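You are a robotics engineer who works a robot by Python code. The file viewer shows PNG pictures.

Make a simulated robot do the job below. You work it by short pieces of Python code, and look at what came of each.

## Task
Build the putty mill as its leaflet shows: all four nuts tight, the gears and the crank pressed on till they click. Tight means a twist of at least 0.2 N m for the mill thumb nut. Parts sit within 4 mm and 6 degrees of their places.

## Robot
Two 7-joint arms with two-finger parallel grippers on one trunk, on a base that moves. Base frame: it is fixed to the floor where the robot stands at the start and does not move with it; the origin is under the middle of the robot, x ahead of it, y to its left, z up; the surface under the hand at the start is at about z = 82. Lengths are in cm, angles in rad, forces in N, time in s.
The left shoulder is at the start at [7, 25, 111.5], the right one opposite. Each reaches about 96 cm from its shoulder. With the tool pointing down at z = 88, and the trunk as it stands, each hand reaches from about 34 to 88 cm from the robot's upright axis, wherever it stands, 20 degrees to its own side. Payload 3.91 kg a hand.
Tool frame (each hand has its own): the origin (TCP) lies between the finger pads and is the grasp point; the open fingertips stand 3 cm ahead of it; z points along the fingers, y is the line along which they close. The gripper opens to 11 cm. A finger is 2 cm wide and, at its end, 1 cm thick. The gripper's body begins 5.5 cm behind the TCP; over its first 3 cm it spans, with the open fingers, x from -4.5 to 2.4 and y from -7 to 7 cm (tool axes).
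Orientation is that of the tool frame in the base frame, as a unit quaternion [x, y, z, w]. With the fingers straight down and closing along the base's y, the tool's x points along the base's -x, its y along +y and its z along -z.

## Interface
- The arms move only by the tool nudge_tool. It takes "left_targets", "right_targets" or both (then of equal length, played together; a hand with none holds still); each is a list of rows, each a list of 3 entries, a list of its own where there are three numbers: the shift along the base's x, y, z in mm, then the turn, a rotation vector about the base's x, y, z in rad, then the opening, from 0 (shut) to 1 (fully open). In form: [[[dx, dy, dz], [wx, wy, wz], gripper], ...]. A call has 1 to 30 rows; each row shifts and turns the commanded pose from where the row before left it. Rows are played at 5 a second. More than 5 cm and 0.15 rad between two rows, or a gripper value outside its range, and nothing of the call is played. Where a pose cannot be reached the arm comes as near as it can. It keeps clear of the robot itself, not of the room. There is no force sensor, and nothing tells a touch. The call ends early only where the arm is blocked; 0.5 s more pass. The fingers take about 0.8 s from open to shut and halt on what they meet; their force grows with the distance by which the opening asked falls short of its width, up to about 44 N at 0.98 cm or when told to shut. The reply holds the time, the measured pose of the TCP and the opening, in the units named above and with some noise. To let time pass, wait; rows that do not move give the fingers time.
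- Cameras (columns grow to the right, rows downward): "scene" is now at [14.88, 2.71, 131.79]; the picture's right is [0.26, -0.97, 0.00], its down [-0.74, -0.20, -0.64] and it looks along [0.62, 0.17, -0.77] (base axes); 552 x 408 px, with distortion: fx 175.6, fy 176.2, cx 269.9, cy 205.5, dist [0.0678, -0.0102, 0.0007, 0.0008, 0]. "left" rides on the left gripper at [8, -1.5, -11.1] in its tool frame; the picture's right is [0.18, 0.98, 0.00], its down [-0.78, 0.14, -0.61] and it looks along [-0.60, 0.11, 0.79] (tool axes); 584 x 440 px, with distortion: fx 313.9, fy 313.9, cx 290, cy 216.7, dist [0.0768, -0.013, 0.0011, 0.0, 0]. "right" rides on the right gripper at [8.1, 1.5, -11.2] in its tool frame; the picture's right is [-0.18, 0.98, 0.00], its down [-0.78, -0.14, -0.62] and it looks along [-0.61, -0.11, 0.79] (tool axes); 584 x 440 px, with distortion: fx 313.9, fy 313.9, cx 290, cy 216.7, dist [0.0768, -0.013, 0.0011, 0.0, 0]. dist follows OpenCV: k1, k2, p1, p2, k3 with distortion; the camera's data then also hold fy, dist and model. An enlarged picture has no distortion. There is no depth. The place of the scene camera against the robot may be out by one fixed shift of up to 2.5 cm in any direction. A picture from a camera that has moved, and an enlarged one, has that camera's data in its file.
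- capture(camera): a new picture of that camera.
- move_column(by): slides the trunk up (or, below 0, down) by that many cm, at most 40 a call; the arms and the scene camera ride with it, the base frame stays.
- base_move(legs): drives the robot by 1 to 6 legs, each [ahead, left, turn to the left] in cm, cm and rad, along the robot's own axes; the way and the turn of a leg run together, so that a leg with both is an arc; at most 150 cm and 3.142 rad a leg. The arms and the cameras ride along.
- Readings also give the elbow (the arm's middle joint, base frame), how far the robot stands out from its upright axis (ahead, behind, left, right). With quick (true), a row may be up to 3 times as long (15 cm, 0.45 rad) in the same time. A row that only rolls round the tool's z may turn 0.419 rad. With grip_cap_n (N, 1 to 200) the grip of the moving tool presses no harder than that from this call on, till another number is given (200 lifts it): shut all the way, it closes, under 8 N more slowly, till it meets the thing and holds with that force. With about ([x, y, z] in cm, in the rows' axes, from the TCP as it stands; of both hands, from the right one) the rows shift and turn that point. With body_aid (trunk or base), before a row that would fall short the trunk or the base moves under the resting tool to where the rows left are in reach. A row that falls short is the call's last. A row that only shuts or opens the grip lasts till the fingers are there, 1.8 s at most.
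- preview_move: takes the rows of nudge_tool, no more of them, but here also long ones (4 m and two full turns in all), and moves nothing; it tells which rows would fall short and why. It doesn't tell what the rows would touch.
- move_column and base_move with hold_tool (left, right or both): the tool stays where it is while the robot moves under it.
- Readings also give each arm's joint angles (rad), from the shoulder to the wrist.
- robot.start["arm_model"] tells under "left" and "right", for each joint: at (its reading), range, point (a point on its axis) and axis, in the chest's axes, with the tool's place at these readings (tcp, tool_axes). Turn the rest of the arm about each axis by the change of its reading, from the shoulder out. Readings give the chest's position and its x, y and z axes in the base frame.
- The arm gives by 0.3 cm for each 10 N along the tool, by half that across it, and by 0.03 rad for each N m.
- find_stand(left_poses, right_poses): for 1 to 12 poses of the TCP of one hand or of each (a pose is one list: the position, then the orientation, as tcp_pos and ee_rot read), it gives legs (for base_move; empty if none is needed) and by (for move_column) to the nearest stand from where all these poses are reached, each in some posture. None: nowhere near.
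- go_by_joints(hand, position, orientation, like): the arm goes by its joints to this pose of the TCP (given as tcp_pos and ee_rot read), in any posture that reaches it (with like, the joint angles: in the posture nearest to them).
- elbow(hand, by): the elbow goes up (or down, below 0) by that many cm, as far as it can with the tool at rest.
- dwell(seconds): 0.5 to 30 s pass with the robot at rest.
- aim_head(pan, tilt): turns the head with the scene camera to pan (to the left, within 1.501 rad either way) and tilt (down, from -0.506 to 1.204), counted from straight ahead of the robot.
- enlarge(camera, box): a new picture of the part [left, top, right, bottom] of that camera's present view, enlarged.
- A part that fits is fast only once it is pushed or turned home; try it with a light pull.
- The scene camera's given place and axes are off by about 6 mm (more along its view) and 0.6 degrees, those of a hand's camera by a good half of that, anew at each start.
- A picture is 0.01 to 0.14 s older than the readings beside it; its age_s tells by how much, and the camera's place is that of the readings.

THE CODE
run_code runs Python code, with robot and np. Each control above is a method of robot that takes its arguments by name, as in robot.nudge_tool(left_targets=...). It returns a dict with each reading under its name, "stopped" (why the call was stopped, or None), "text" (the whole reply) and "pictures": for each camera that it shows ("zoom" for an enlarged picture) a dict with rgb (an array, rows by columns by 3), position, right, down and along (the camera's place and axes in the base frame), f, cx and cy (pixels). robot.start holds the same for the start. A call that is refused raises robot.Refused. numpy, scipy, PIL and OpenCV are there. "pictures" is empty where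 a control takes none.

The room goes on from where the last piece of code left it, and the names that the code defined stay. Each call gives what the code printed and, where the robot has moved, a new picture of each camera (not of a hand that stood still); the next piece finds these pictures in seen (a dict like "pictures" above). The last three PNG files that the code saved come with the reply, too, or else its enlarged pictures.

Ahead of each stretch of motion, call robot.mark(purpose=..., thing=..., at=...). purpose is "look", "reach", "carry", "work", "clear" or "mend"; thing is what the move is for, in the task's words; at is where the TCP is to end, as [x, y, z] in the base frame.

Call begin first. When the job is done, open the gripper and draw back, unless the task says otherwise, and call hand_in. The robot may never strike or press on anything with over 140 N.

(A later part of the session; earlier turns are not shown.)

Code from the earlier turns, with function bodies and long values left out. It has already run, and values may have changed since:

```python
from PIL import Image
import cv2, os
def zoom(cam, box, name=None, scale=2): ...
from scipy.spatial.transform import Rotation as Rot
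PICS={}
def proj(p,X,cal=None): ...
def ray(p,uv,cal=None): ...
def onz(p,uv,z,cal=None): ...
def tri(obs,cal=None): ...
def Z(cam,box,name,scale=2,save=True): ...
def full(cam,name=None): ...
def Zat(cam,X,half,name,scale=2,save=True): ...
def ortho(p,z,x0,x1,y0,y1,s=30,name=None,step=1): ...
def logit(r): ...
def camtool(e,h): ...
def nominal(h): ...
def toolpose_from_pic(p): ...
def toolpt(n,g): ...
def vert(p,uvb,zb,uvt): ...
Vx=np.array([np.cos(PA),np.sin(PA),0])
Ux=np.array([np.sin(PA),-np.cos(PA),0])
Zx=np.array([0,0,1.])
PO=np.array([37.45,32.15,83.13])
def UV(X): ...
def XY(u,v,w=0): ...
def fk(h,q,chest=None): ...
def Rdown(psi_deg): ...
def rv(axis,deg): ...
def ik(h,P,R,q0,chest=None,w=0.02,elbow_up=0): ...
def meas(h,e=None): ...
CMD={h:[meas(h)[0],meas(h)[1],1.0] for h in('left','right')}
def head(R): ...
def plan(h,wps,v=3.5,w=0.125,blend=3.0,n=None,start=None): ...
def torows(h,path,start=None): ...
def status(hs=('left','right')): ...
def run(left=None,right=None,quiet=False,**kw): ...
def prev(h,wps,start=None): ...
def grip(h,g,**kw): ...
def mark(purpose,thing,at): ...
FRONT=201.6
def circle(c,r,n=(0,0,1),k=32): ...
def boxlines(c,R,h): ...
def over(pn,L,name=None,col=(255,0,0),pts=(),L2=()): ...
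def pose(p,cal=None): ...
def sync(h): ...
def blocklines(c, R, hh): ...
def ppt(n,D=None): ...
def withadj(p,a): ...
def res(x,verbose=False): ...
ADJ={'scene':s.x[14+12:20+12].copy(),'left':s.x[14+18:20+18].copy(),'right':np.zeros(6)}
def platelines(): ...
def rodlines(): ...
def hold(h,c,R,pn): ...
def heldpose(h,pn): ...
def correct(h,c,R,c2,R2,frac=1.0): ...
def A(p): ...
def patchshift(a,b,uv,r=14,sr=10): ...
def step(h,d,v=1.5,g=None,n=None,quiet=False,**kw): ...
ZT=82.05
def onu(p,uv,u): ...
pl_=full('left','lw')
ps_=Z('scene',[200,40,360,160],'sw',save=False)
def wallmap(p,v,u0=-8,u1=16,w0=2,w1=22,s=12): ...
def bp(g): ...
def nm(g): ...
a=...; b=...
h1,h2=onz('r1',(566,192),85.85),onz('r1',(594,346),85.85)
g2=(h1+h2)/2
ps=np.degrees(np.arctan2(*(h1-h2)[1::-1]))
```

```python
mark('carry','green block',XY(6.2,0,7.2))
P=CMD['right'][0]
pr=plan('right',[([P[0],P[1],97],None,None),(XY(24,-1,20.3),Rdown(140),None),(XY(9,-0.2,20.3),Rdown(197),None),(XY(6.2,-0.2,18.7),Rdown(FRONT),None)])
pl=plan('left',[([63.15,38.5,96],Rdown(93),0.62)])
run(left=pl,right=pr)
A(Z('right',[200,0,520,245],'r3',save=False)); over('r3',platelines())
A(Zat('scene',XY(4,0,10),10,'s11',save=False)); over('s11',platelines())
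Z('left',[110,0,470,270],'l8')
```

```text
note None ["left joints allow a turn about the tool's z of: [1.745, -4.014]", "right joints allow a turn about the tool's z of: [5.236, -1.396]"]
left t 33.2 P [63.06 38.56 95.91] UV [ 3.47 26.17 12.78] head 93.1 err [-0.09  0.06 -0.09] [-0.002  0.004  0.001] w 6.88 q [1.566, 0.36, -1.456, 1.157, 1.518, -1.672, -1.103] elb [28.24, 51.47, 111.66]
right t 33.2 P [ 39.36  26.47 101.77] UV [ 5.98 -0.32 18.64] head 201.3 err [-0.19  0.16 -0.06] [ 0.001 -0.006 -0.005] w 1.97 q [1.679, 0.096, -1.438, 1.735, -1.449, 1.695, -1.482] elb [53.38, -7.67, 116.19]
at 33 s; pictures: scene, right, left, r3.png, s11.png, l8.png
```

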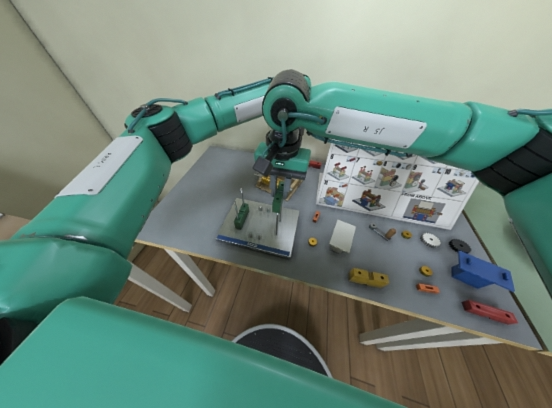

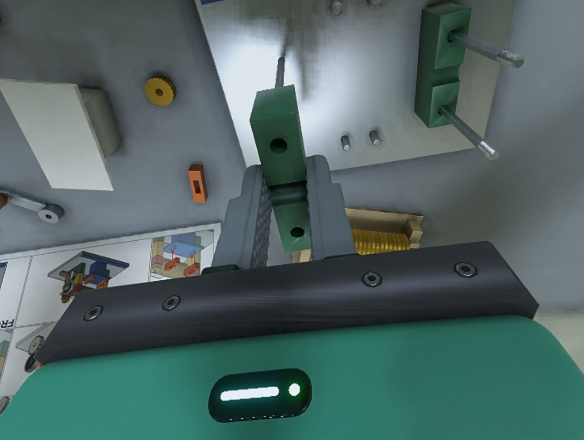

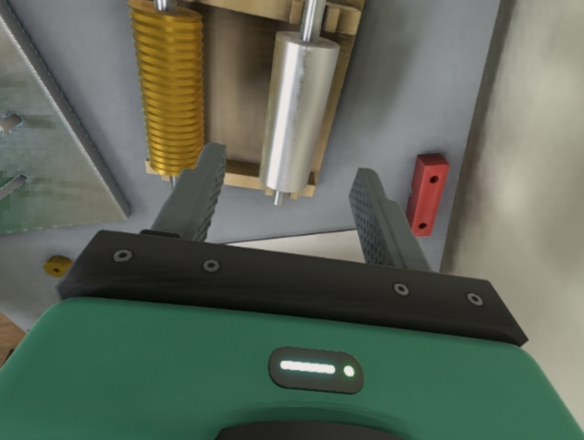

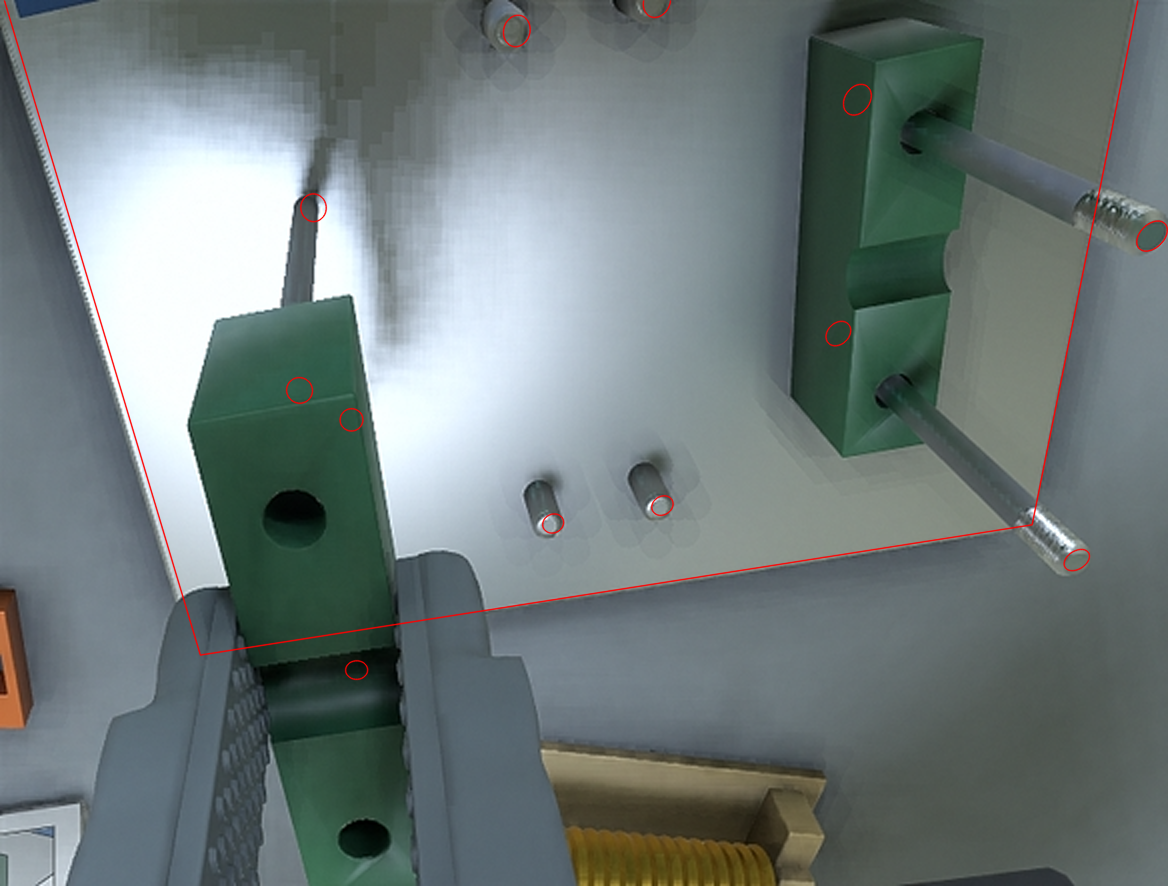

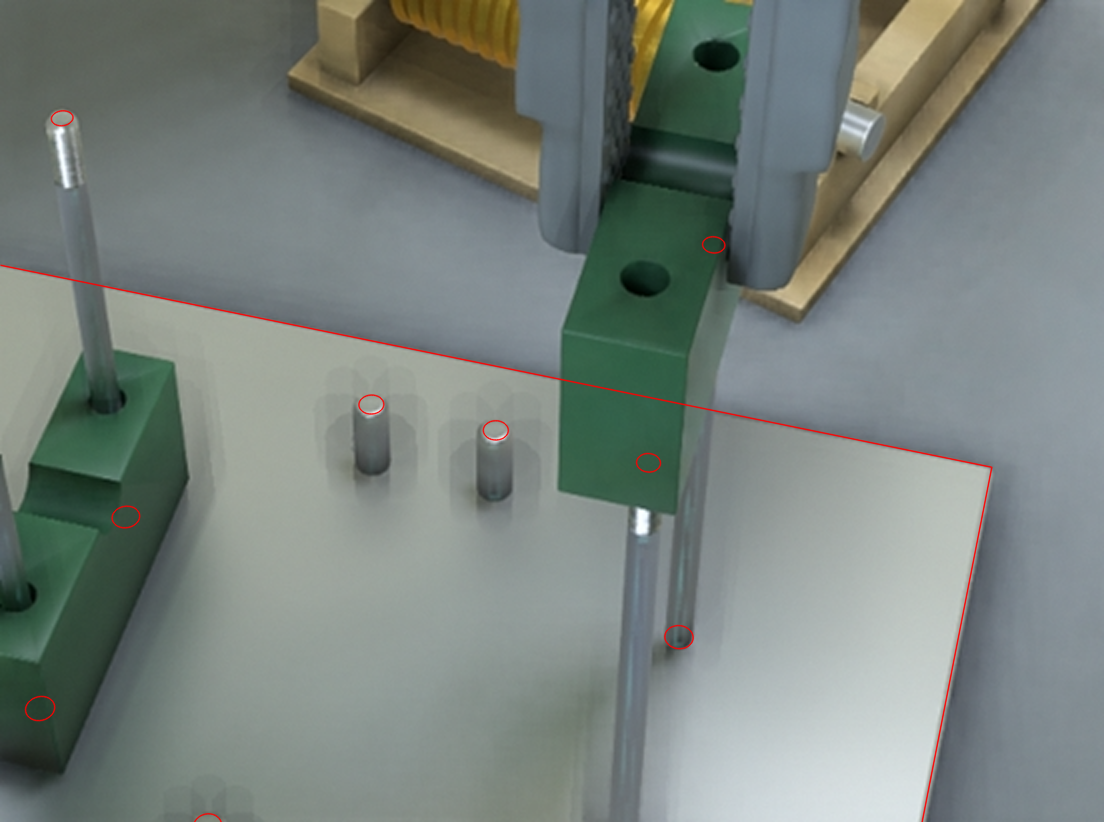

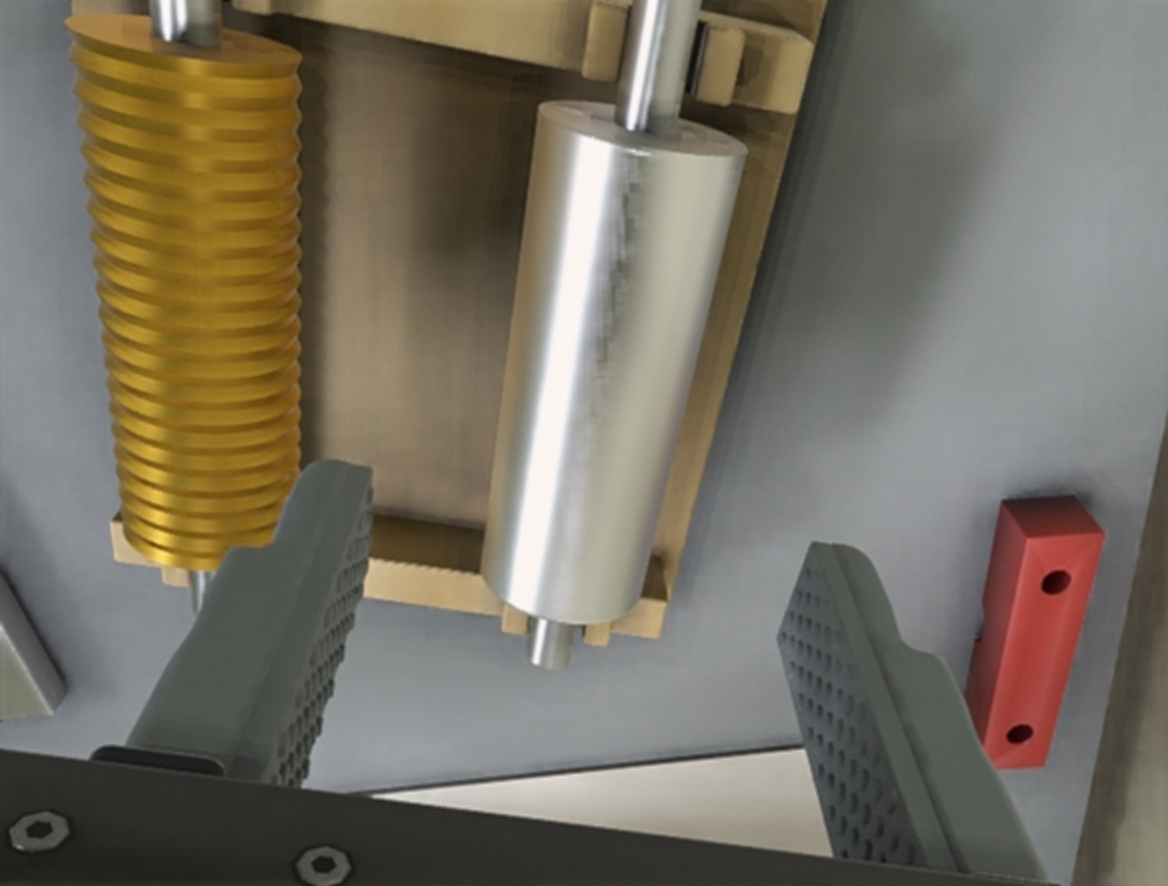

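```python
def fitpart(groups,BO,c0,R0,sig=1.5,prior=(0.5,0.03),verbose=True,extra=None):
    """groups: list of {pic:{plate point name or 3D point: uv}} (one camera pose each); BO: {pic:[(local point,uv)]}"""
    def res(x,vb=False):
        out=list(x[:3]/prior[0])+list(x[3:6]/prior[1]); c=c0+x[:3]; R=Rot.from_rotvec(x[3:6]).as_matrix()@R0
        for i,g in enumerate(groups):
            a=x[6+6*i:12+6*i]; cam=PICS[list(g)[0]]['cam']
            out+=list((a[:3]-ADJ[cam][:3])/(0.08 if cam=='scene' else 0.25))+list((a[3:]-ADJ[cam][3:])/(0.002 if cam=='scene' else 0.006))
            for pn,d in g.items():
                p=withadj(PICS[pn],a)
                for n,uv in d.items():
                    e=proj(p,ppt(n) if isinstance(n,str) else XY(*n))-uv; out+=list(e/(1.0 if isinstance(n,str) else 2.5))
                    if vb and abs(e).max()>2: print(' ',pn,n,e.round(1))
                for l,uv in BO.get(pn,[]):
                    e=proj(p,c+R@np.array(l))-uv; out+=list(e/sig)
                    if vb and abs(e).max()>3: print(' ',pn,l,e.round(1))
        return np.array(out)
    s=least_squares(res,np.r_[np.zeros(6),np.concatenate([ADJ[PICS[list(g)[0]]['cam']] for g in groups])]); res(s.x,verbose)
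    for i,g in enumerate(groups):
        for pn in g: PICS[pn]['adj']=s.x[6+6*i:12+6*i].copy(); ADJ[PICS[pn]['cam']]=s.x[6+6*i:12+6*i].copy()
    c=c0+s.x[:3]; R=Rot.from_rotvec(s.x[3:6]).as_matrix()@R0
    if verbose: print('cost %.1f'%s.cost,'adj',s.x[6:].reshape(-1,6).round(3).tolist(),'sd',np.sqrt(np.diag(np.linalg.inv(s.jac.T@s.jac)))[:6].round(3))
    return c,R
def rel(d): return np.array([d@Ux,d@Vx,d[2]]).round(3)
def showblock(c,R,hh): print('holes',[UV(c+R@np.array([k,0,hh])) for k in(2.6,-2.6)],'head %.2f'%head(R),'down',rel(R[:,2]))
P0,R0=meas('right')
c,R=fitpart([{'r3':{'tFL':(1151,233),'tBL':(1075,559),'pBR':(549,523),'pBL':(657,505),'pFR':(513,31),'bFR':(306,203)}},{'s11':{'tBL':(62,119),'pBL':(371,405),'pBR':(495,431),'bBR':(679,637),'cBR':(992,467)}}],
{'r3':[((2.6,0,0),(294,519)),((-2.6,0,0),(364,838)),((3.98,.98,0),(354,395)),((3.98,-.98,0),(189,426)),((3.98,.98,3.8),(352,295)),((3.98,-.98,3.8),(216,321))],
's11':[((2.6,0,0),(645,279)),((-2.6,0,0),(716,56)),((3.98,.98,0),(563,331)),((3.98,-.98,0),(686,354)),((3.98,.98,3.8),(559,490)),((3.98,-.98,3.8),(675,514))]},P0+R0[:,2]*2,R0)
showblock(c,R,3.8); print(R0.T@(c-P0))
```

```text
r3 pFR [-2.4 -3.4]
  r3 bFR [0.9 3. ]
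  s11 (3.98, 0.98, 3.8) [-0.9 -3.9]
  s11 (3.98, -0.98, 3.8) [ 0.6 -3.1]
cost 32.3 adj [[-0.028, 0.082, -0.187, 0.003, -0.002, -0.002], [0.086, -0.074, -0.184, 0.002, 0.003, 0.001]] sd [0.031 0.027 0.044 0.004 0.003 0.003]
holes [array([ 6.  , -2.68, 12.88]), array([ 6.01,  2.52, 12.87])] head 201.44 down [ 0.001 -0.002 -1.   ]
[-0.234  -0.014   1.9703]
at 33 s; pictures: none, as the robot has not moved
```

```python
_Z=Z
def Z(cam,box,name,scale=2,save=True):
    p=_Z(cam,box,name,scale,save); p['box']=list(box); return p
def boxof(p):
    if 'box' in p: return p['box']
    f=dict(full(p['cam']),position=p['position'],right=p['right'],down=p['down'],along=p['along']); H,W=p['rgb'].shape[:2]
    c={p['cam']:np.zeros(6)}; out=[]
    t,d=ray(p,(W/2,H/2),c); m=proj(f,t+d*20,c); h=W/2*f['f']/p['f']; return [max(0,m[0]-h),max(0,m[1]-h*H/W),m[0]+h,m[1]+h*H/W]
def match(a,uva,b,uvb,r=16,sr=18):
    ga=cv2.cvtColor(a['rgb'],cv2.COLOR_RGB2GRAY).astype(np.float32); gb=cv2.cvtColor(b['rgb'],cv2.COLOR_RGB2GRAY).astype(np.float32)
    H,W=gb.shape
    if not(r<uvb[0]<W-r and r<uvb[1]<H-r and r/2<uva[0]<W-r/2 and r/2<uva[1]<H-r/2): return None,0
    k=a['f']/b['f']; M=np.array([[k,0,uva[0]-k*r],[0,k,uva[1]-k*r]]); T=cv2.warpAffine(ga,M,(2*r+1,2*r+1),flags=cv2.INTER_LINEAR|cv2.WARP_INVERSE_MAP,borderMode=cv2.BORDER_REPLICATE)
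    S=cv2.getRectSubPix(gb,(2*(r+sr)+1,2*(r+sr)+1),(float(uvb[0]),float(uvb[1])))
    M=cv2.matchTemplate(S,T,cv2.TM_CCOEFF_NORMED); _,mx,_,(x,y)=cv2.minMaxLoc(M)
    if not(0<x<2*sr and 0<y<2*sr): return None,0
    dx=.5*(M[y,x-1]-M[y,x+1])/(M[y,x-1]-2*M[y,x]+M[y,x+1]); dy=.5*(M[y-1,x]-M[y+1,x])/(M[y-1,x]-2*M[y,x]+M[y+1,x])
    return np.array(uvb)+[x-sr+dx,y-sr+dy],mx
CNT=[0]
def retrack(groups,BO,c,R,h,hp,thr=0.85):
    """after a small move: take the same views again, follow the points, refit. hp: name of the old hand picture"""
    hold(h,c,R,hp); G2=[];B2={}; nm={}
    for g in groups:
        for pn in g:
            CNT[0]+=1; nm[pn]='t%d'%CNT[0]; A(Z(PICS[pn]['cam'],boxof(PICS[pn]),nm[pn],save=False))
    c2,R2=heldpose(h,nm[hp]); lost=[]
    for g in groups:
        g2={}
        for pn,d in g.items():
            a,b=PICS[pn],PICS[nm[pn]]; g2[nm[pn]]={}; B2[nm[pn]]=[]
            for n,uv in d.items():
                X=ppt(n) if isinstance(n,str) else XY(*n); q,m=match(a,uv,b,proj(b,X)+np.array(uv)-proj(a,X))
                if m>thr: g2[nm[pn]][n]=q
                else: lost.append((pn,n))
            for l,uv in BO.get(pn,[]):
                q,m=match(a,uv,b,proj(b,c2+R2@np.array(l))+np.array(uv)-proj(a,c+R@np.array(l)),r=22)
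                if m>thr: B2[nm[pn]].append((l,q))
                else: lost.append((pn,l))
        G2.append(g2)
    if lost: print('lost',lost)
    c3,R3=fitpart(G2,B2,c2,R2)
    return G2,B2,c3,R3,nm[hp]
GR=[{'r3':{'tFL':(1151,233),'tBL':(1075,559),'pBR':(549,523),'pBL':(657,505),'pFR':(513,31),'bFR':(306,203)}},{'s11':{'tBL':(62,119),'pBL':(371,405),'pBR':(495,431),'bBR':(679,637),'cBR':(992,467)}}]
BO={'r3':[((2.6,0,0),(294,519)),((-2.6,0,0),(364,838)),((3.98,.98,0),(354,395)),((3.98,-.98,0),(189,426)),((3.98,.98,3.8),(352,295)),((3.98,-.98,3.8),(216,321))],
's11':[((2.6,0,0),(645,279)),((-2.6,0,0),(716,56)),((3.98,.98,0),(563,331)),((3.98,-.98,0),(686,354)),((3.98,.98,3.8),(559,490)),((3.98,-.98,3.8),(675,514))]}
PICS['r3']['box']=[200,0,520,245]
Pn,Rn=correct('right',c,R,XY(6.2,0,12.08+0.35+3.8),Rdown(FRONT),0.6); print(rel(Pn-CMD['right'][0]))
run(right=plan('right',[(Pn,Rn,None)],n=2))
GR,BO,c,R,hp=retrack(GR,BO,c,R,'right','r3'); showblock(c,R,3.8)
```

```text
[ 0.2    0.067 -0.441]
note None ["right joints allow a turn about the tool's z of: [5.236, -1.396]"]
right t 33.9 P [ 39.37  26.18 101.38] UV [ 6.26 -0.41 18.25] head 201.4 err [-0.31  0.03 -0.01] [ 0.    -0.005 -0.005] w 1.97 q [1.676, 0.101, -1.442, 1.742, -1.454, 1.691, -1.482] elb [53.49, -8.06, 116.21]
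lost [('r3', 'tFL')]
  t1 pFR [-2.4 -2.8]
  t1 bFR [1.  2.9]
  t2 (3.98, 0.98, 3.8) [-3.8 -4.5]
  t2 (3.98, -0.98, 3.8) [ 8.4 -0.5]
cost 46.4 adj [[0.099, -0.127, -0.117, 0.005, -0.005, -0.001], [0.125, -0.123, -0.136, 0.003, 0.004, 0.002]] sd [0.035 0.029 0.047 0.004 0.003 0.003]
holes [array([ 6.17, -2.71, 12.57]), array([ 6.18,  2.49, 12.55])] head 201.47 down [-0.008 -0.003 -1.   ]
at 34 s; pictures: scene, right, 161_zoom.png, 163_zoom.png
```

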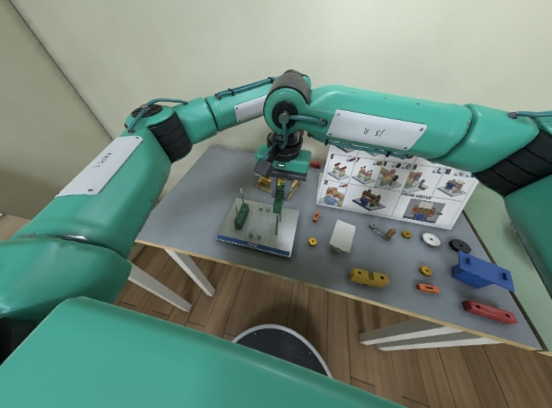

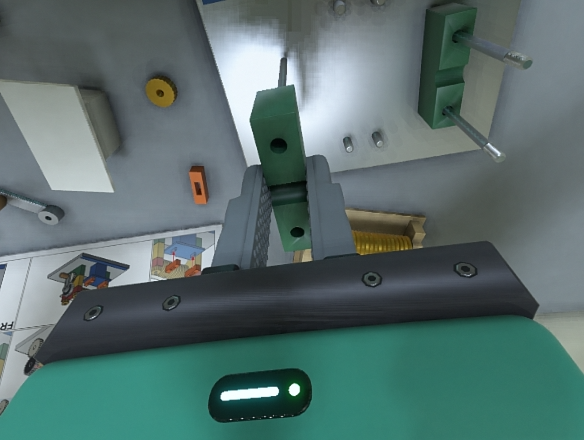

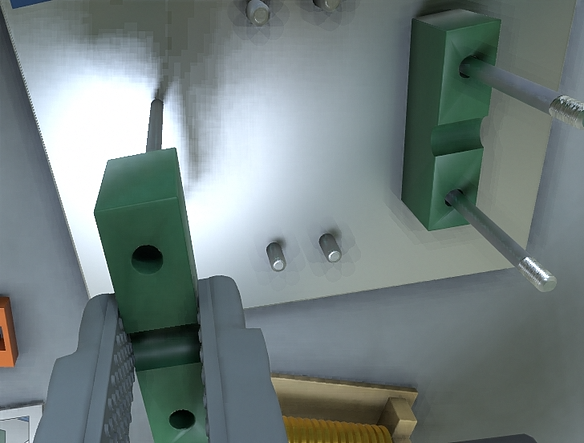

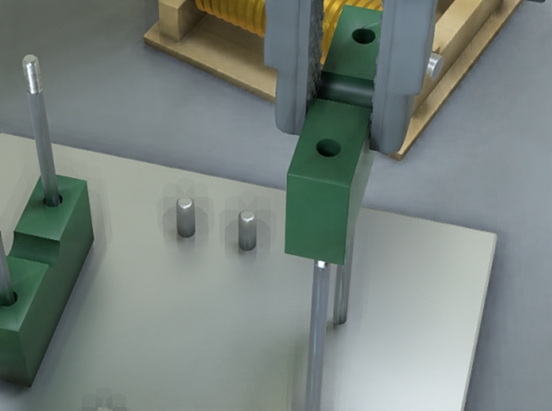

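```python
def run(left=None,right=None,quiet=False,**kw):
    paths={h:list(p) for h,p in(('left',left),('right',right)) if p}
    N=max(len(p) for p in paths.values())
    for h in paths: paths[h]+= [paths[h][-1]]*(N-len(paths[h]))
    for i in range(0,N,30):
        r=robot.nudge_tool(**{h+'_targets':torows(h,p[i:i+30]) for h,p in paths.items()},**kw)
        for h,p in paths.items(): CMD[h]=list(p[i:i+30][-1])
        e=logit(r); e['cmd']={h:list(CMD[h]) for h in CMD}
        extra=[l for l in r['text'].split('\n') if l.split(':')[0] not in robot.start and 'joints allow' not in l]
        if r['stopped'] or extra: print('STOPPED' if r['stopped'] else 'note',r['stopped'],extra)
        if r['stopped']: break
    if not quiet: status(paths.keys())
    return r
def rows(h,ds,g=None,**kw):
    P,R,g0=CMD[h]; path=[]
    for d in ds: P=P+np.array(d,float); path.append((P,R,g0 if g is None else g))
    return run(**{h:path},**kw)
a=full('right')
rows('right',[0.11*Vx+0.02*Ux-0.2*Zx,-0.3*Zx,-0.5*Zx,-0.5*Zx])
b=full('right'); sh=patchshift(a,b,(278,146)),patchshift(a,b,(297,232),10); print(sh)
err=meas('right')[0][2]-CMD['right'][0][2]
if max(abs(sh[0][0]).max(),abs(sh[1][0]).max())<0.6 and err<0.2:
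    step('right',-(CMD['right'][0][2]-90.33)*Zx,v=1.6)
A(Zat('scene',XY(4,0,7),10,'s12'))
```

```text
right t 35.1 P [39.56 26.22 99.94] UV [ 6.29 -0.22 16.81] head 201.3 err [-0.23  0.05  0.05] [-0.003  0.001 -0.007] w 1.97 q [1.655, 0.105, -1.459, 1.745, -1.473, 1.676, -1.485] elb [53.47, -7.92, 114.99]
((array([-0.01, -0.02], dtype=float32), 1.0), (array([0.02, 0.01], dtype=float32), 1.0))
right t 37.2 P [39.56 26.19 90.37] UV [ 6.32 -0.23  7.24] head 201.6 err [-0.23  0.02  0.04] [-0.    -0.003 -0.002] w 1.97 q [1.529, 0.11, -1.581, 1.761, -1.621, 1.564, -1.485] elb [53.61, -8.02, 109.88]
at 37 s; pictures: scene, right, s12.png
```

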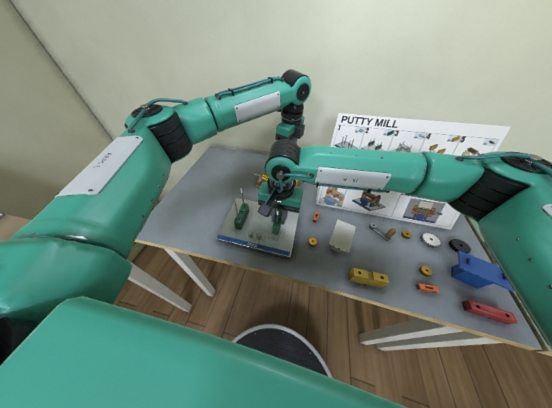

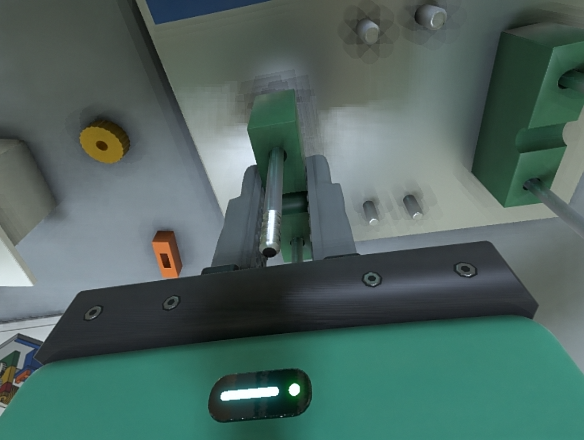

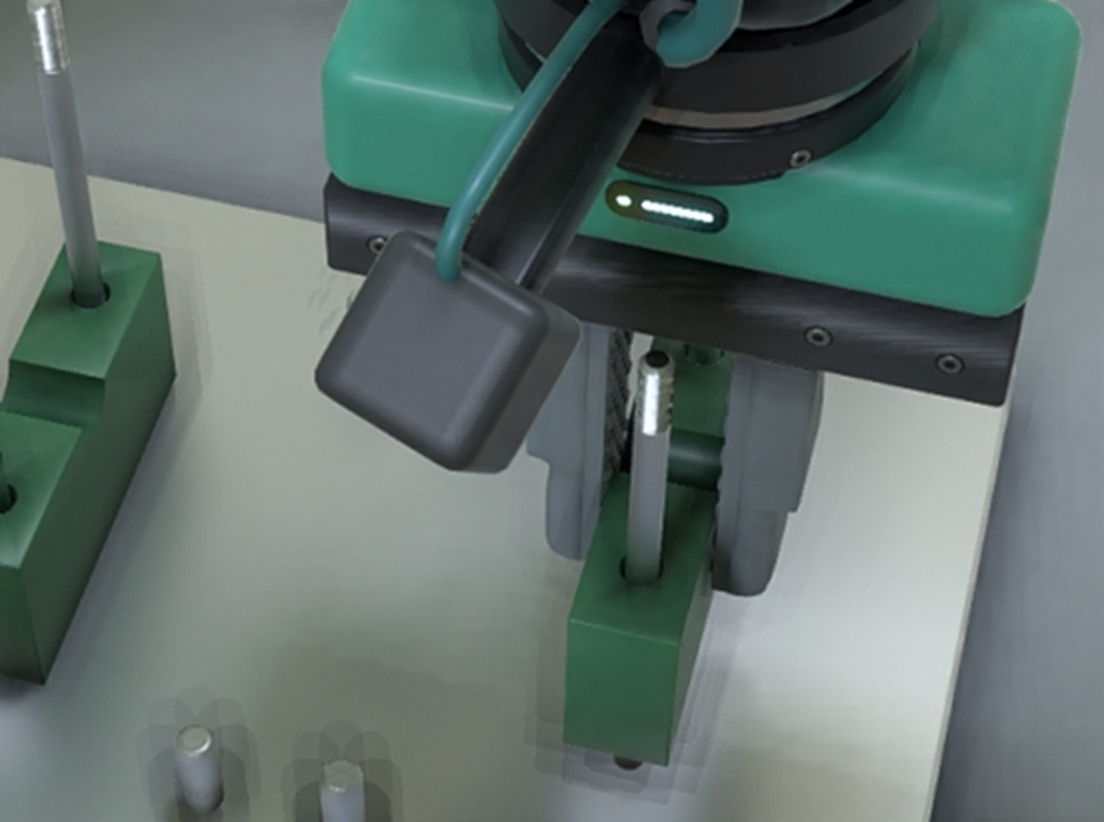

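```python
mark('clear','green block',CMD['right'][0]+[0,0,10])
grip('right',0.33,quiet=True)
y1=np.array([40.43,-1.3,86.2])
wps=[(CMD['right'][0]+[0,0,11.5],None,0.36),(XY(16,-4,18),Rdown(170),None),([y1[0],y1[1],94],Rdown(115),0.42)]
print(prev('right',wps+[([y1[0],y1[1],87.2],None,None)]))
mark('reach','yellow block',[y1[0],y1[1],87.4])
run(right=plan('right',wps,blend=2))
def cyllines(p,a,b,r):
    """outline of a cylinder from a to b as seen in picture p"""
    p=PICS[p] if isinstance(p,str) else p; a=np.array(a,float); b=np.array(b,float); n=(b-a)/np.linalg.norm(b-a); t=pose(p)[1]
    w=t-a; w-=n*(w@n); d=np.linalg.norm(w); w/=d; s=np.cross(n,w); L=[circle(a,r,n),circle(b,r,n)]
    for k in(-1,1):
        o=r*(w*r/d+k*s*np.sqrt(1-(r/d)**2)); L.append(np.array([a+o,b+o]))
    return L
def rollerlines(p,c,ax,long=False,r=1.9):
    S=[(-5,5,r),(-7.3,-5,.5),(5,7.5,.5)]+([(7.5,9.2,.35),(9.2,10.3,.25)] if long else [(7.5,8.7,.35)])
    return sum([cyllines(p,c+a*ax,c+b*ax,rr) for a,b,rr in S],[])
ax=np.array([np.cos(np.radians(93.2)),np.sin(np.radians(93.2)),0]); rc=np.array([63.2,38.65,85.6])
Z('left',[110,0,470,270],'l8',save=False); over('l8',rollerlines('l8',rc,ax))
over('c',rollerlines('c',rc,ax),'c2')
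A(Zat('scene',XY(0,22,2),13,'s13',save=False)); over('s13',rollerlines('s13',rc,ax))
```

```text
every row is in reach
right t 42.5 P [40.22 -1.29 94.01] UV [32.11 -9.73 10.88] head 115.2 err [-0.21  0.01  0.01] [-0.001  0.006  0.003] w 4.6 q [1.618, 0.827, -1.55, 2.423, -1.506, 1.585, -0.035] elb [52.51, -36.22, 112.54]
at 43 s; pictures: scene, right, l8.png, c2.png, s13.png
```

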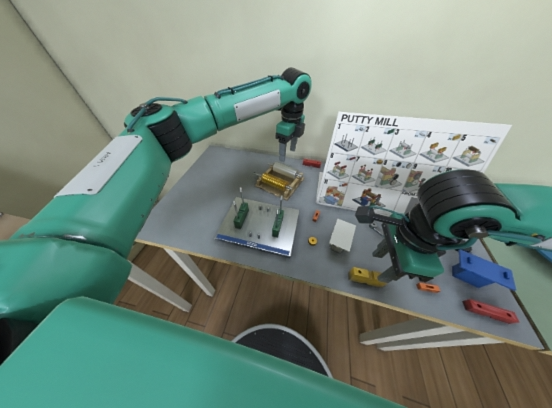

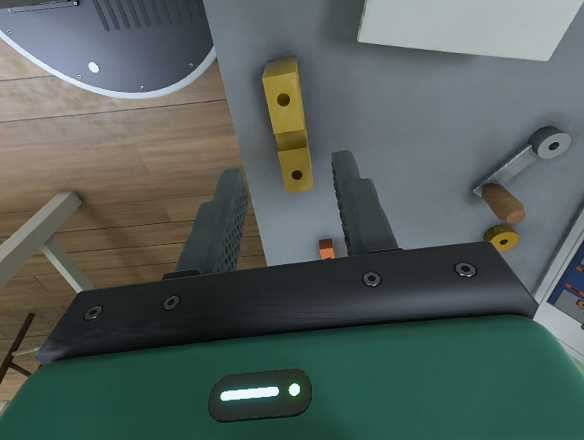

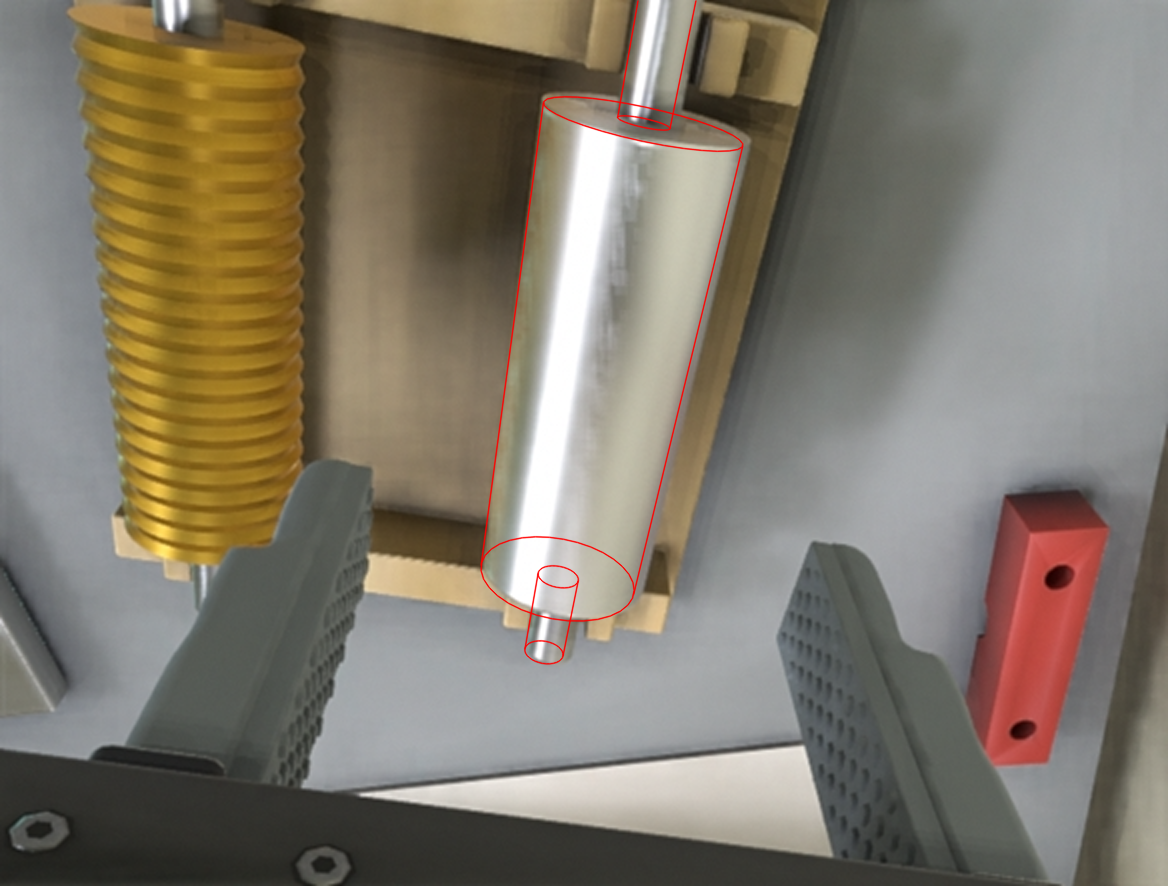

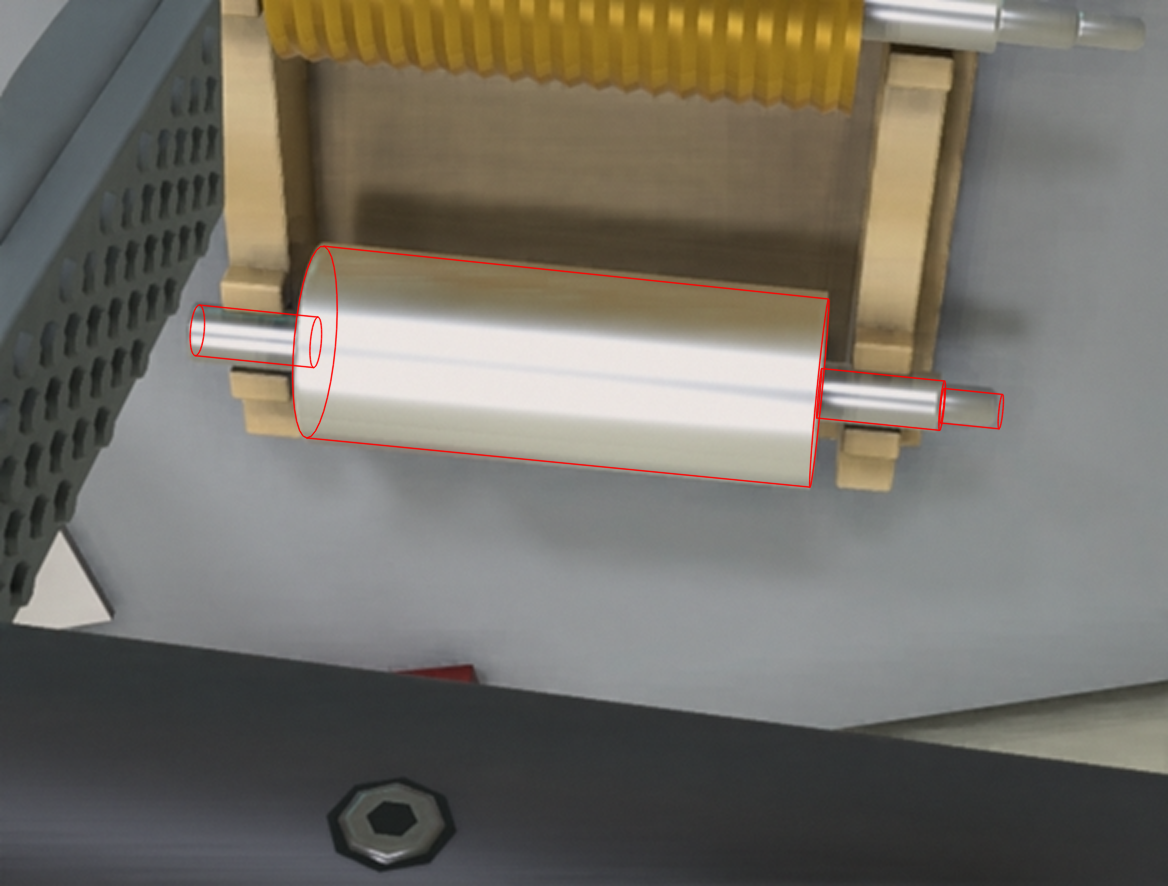

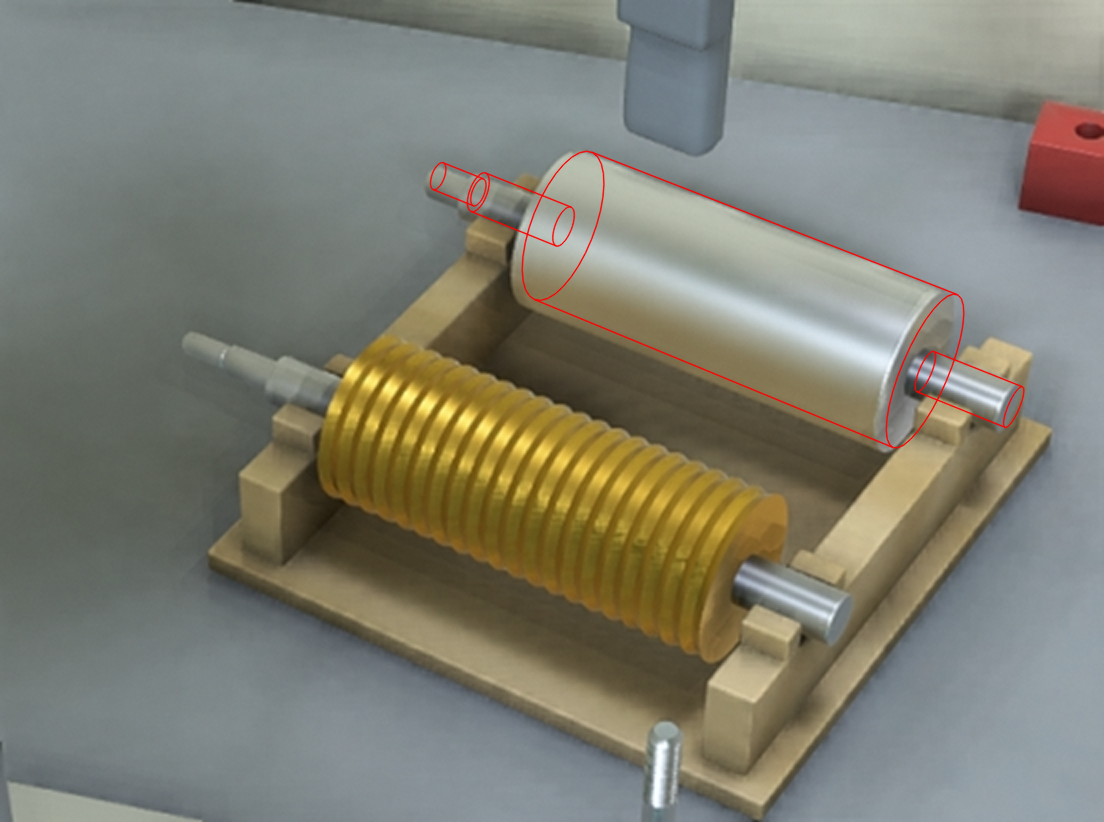

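```python
mark('reach','smooth roller',[63.3,38.7,87.7])
run(left=plan('left',[([63.38,38.68,87.72],Rdown(93.1),0.55)],v=2.5))
grip('left',0.0)
def rollerlines(p,c,ax,long=False,r=2.0):
    S=[(-5,5,r),(-7.3,-5,.6),(5,7.45,.6)]+([(7.45,9.1,.4),(9.1,10.2,.3)] if long else [(7.45,8.65,.4)])
    return sum([cyllines(p,c+a*ax,c+b*ax,rr) for a,b,rr in S],[])
a=full('left')
mark('carry','smooth roller',XY(0,0,5.8))
step('left',[0,0,4],v=2)
b=full('left')
Z('left',[110,0,470,270],'l9',save=False); P,R=toolpose_from_pic(PICS['l9']); over('l9',rollerlines('l9',P+2.05*R[:,2],R[:,0]))
Zat('scene',P+2*R[:,2],11,'s14',save=False); over('s14',rollerlines('s14',P+2.05*R[:,2],R[:,0]))
```

```text
left t 44.3 P [63.21 38.73 87.57] UV [ 3.36 26.37  4.44] head 93.1 err [-0.17  0.05 -0.15] [-0.004  0.001 -0.   ] w 6.09 q [1.45, 0.358, -1.484, 1.14, 1.45, -1.56, -1.119] elb [28.08, 50.79, 107.28]
left t 44.9 P [63.2  38.73 87.56] UV [ 3.36 26.36  4.43] head 93.1 err [-0.18  0.05 -0.16] [-0.004  0.001 -0.   ] w 3.93 q [1.45, 0.358, -1.484, 1.14, 1.45, -1.562, -1.119] elb [28.08, 50.79, 107.28]
left t 45.9 P [63.36 38.6  91.72] UV [ 3.54 26.46  8.59] head 93.1 err [-0.02 -0.08  0.  ] [-0.004  0.001 -0.   ] w 3.93 q [1.522, 0.361, -1.485, 1.15, 1.503, -1.611, -1.11] elb [28.03, 51.3, 109.51]
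Traceback (most recent call last):
  File "code36", line 12, in <module>
    Z('left',[110,0,470,270],'l9',save=False); P,R=toolpose_from_pic(PICS['l9']); over('l9',rollerlines('l9',P+2.05*R[:,2],R[:,0]))
                                                                                                                    ~^^^^^
IndexError: too many indices for array: array is 1-dimensional, but 2 were indexed
at 46 s; pictures: scene, left, 205_zoom.png
```

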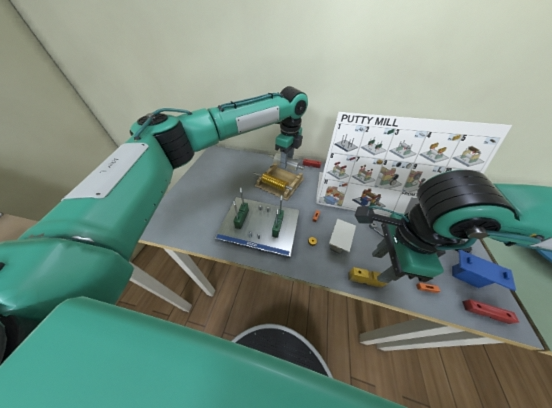

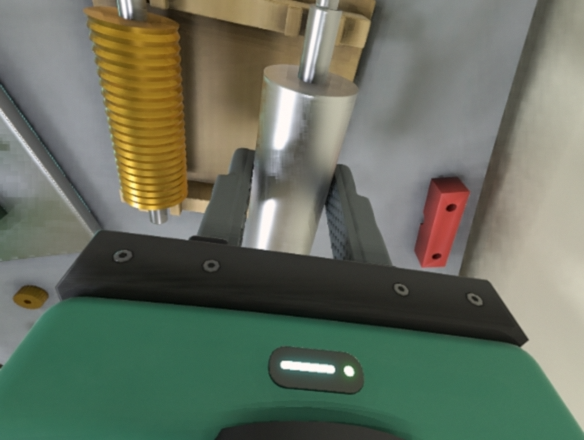

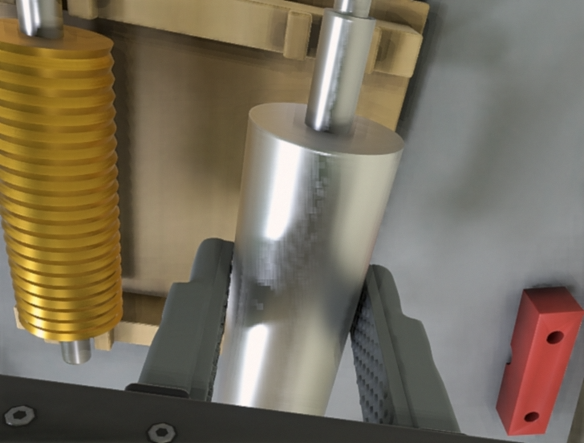

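```python
RIGHT=291.6
wps=[(XY(3,25,18.5),Rdown(125),None),(XY(1.5,12,19.5),Rdown(215),None),(XY(0,0,19),Rdown(RIGHT),None),(XY(0,0,8.6),None,None)]
print(prev('left',wps))
run(left=plan('left',wps,blend=2.5))
A(Z('left',[110,0,470,270],'l9',save=False)); A(Zat('scene',XY(0,0,6),11,'s14',save=False))
R,P=toolpose_from_pic(PICS['l9']); c=P+2.05*R[:,2]+ADJ['left'][:3]
GL=blocklines(XY(-6.2,0,3.8),Rdown(FRONT),3.8)[:6]+blocklines(XY(6.2,0,3.8),Rdown(FRONT),3.8)[:6]
over('l9',rollerlines('l9',c,R[:,0]),L2=platelines()); over('s14',rollerlines('s14',c,R[:,0]),L2=platelines()); print(UV(c))
```

```text
every row is in reach
left t 53.5 P [37.35 32.13 91.78] UV [-0.02 -0.1   8.65] head 291.6 err [-0.1  -0.02  0.05] [0. 0. 0.] w 3.93 q [1.515, 0.785, -1.52, 2.154, 1.539, -1.6, 2.936] elb [14.87, 61.88, 110.08]
[-0.21  0.01  6.18]
at 53 s; pictures: scene, left, l9.png, s14.png
```

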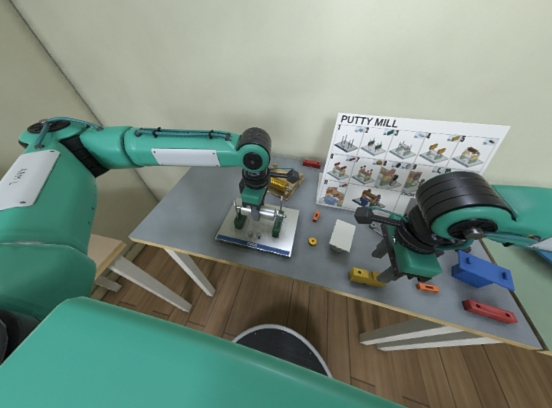

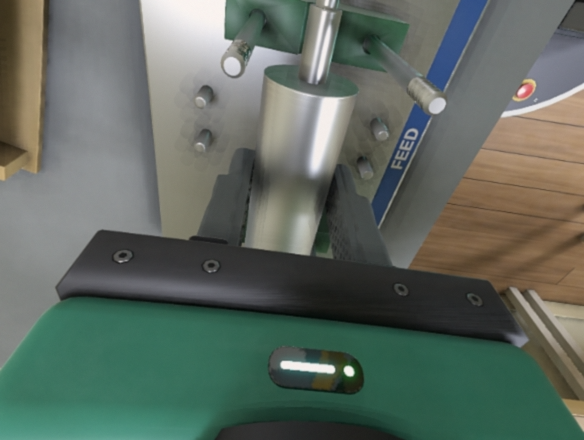

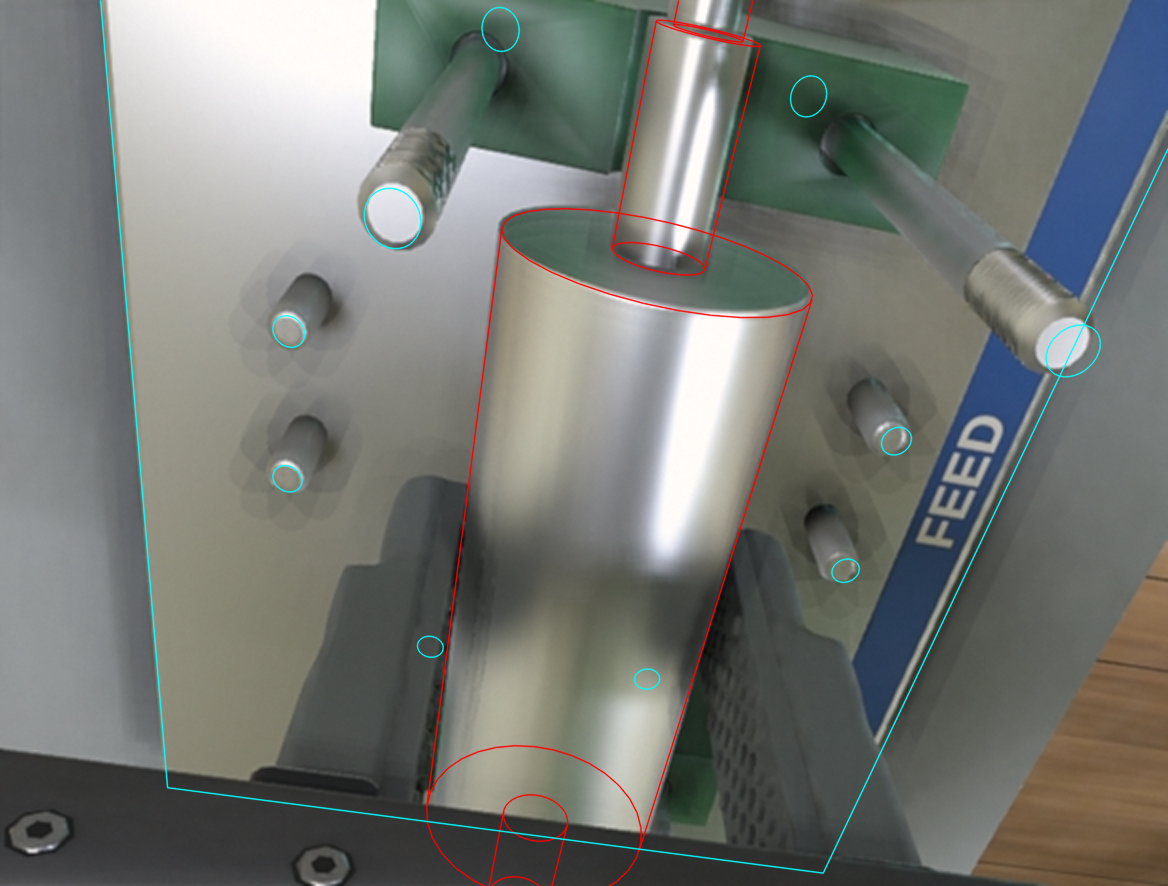

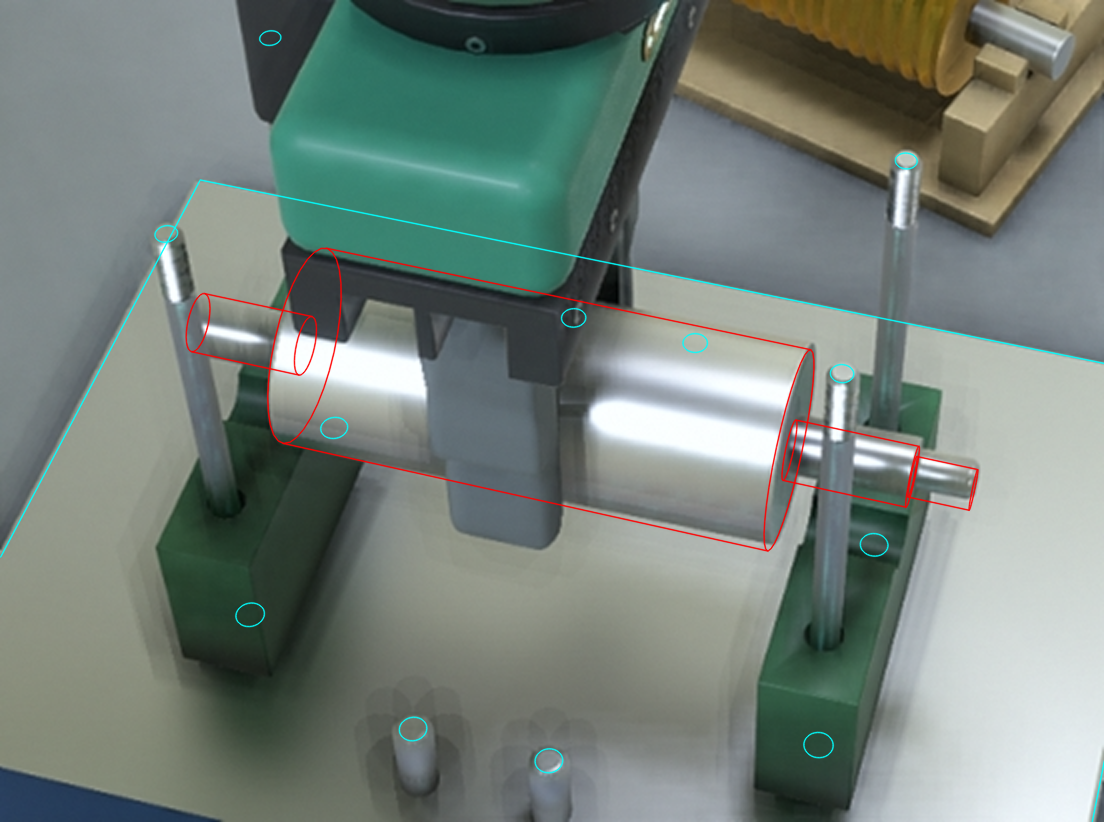

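```python
def fitcam(pn,d,also=()):
    cam=PICS[pn]['cam']; fitpart([{pn:d}],{},np.zeros(3),np.eye(3),verbose=False)
    for q in also: PICS[q]['adj']=PICS[pn]['adj']
    print(pn,'adj',PICS[pn]['adj'].round(3),'res',[(proj(PICS[pn],ppt(n) if isinstance(n,str) else XY(*n))-uv).round(0).tolist() for n,uv in d.items()])
hold('left',c,R,'l9')
fitcam('l9',{'tFR':(1062,343),'tBR':(394,215),'pBR':(289,329),'pBL':(288,476),'pFR':(893,437),'pFL':(843,567)})
c,R=heldpose('left','l9'); print(UV(c),head(R),rel(R[:,0]))
print('right green inner edge',UV(onz('l9',(372,124),83.13+3.8)),UV(onz('l9',(608,171),83.13+3.8)),UV(onz('l9',(895,232),83.13+3.8)),'left',UV(onz('s14',(250,566),83.13+3.8)),UV(onz('s14',(158,548),83.13+3.8)),'right',UV(onz('s14',(758,682),83.13+3.8)),UV(onz('s14',(857,703),83.13+3.8)))
d=XY(0,0,5.3)-c; print(rel(d))
a=full('left')
rows('left',[d*[1,1,0.3],d*[0,0,0.7]])
b=full('left'); print(patchshift(a,b,(312,85)))
A(Zat('scene',XY(0,0,5),10,'s15'))
```

```text
l9 adj [ 0.014  0.15  -0.088 -0.001  0.001  0.002] res [[0.0, 0.0], [-0.0, -0.0], [0.0, 1.0], [0.0, -0.0], [-0.0, 0.0], [-0.0, -1.0]]
[-0.19  0.    6.35] 291.34429337613534 [ 1.    -0.004 -0.001]
right green inner edge [5.18 4.   3.8 ] [5.19 0.66 3.8 ] [ 5.15 -3.67  3.8 ] left [-5.23 -3.81  3.8 ] [-7.15 -3.87  3.8 ] right [ 5.18 -3.83  3.8 ] [ 7.12 -3.8   3.8 ]
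[ 0.194 -0.003 -1.052]
left t 54.4 P [37.25 31.99 90.76] UV [ 0.08 -0.24  7.63] head 291.6 err [-0.27  0.02  0.08] [0. 0. 0.] w 3.93 q [1.497, 0.782, -1.531, 2.152, 1.517, -1.588, 2.937] elb [15.06, 61.5, 109.23]
(array([-0.  ,  0.02], dtype=float32), 1.0)
at 54 s; pictures: scene, left, s15.png
```

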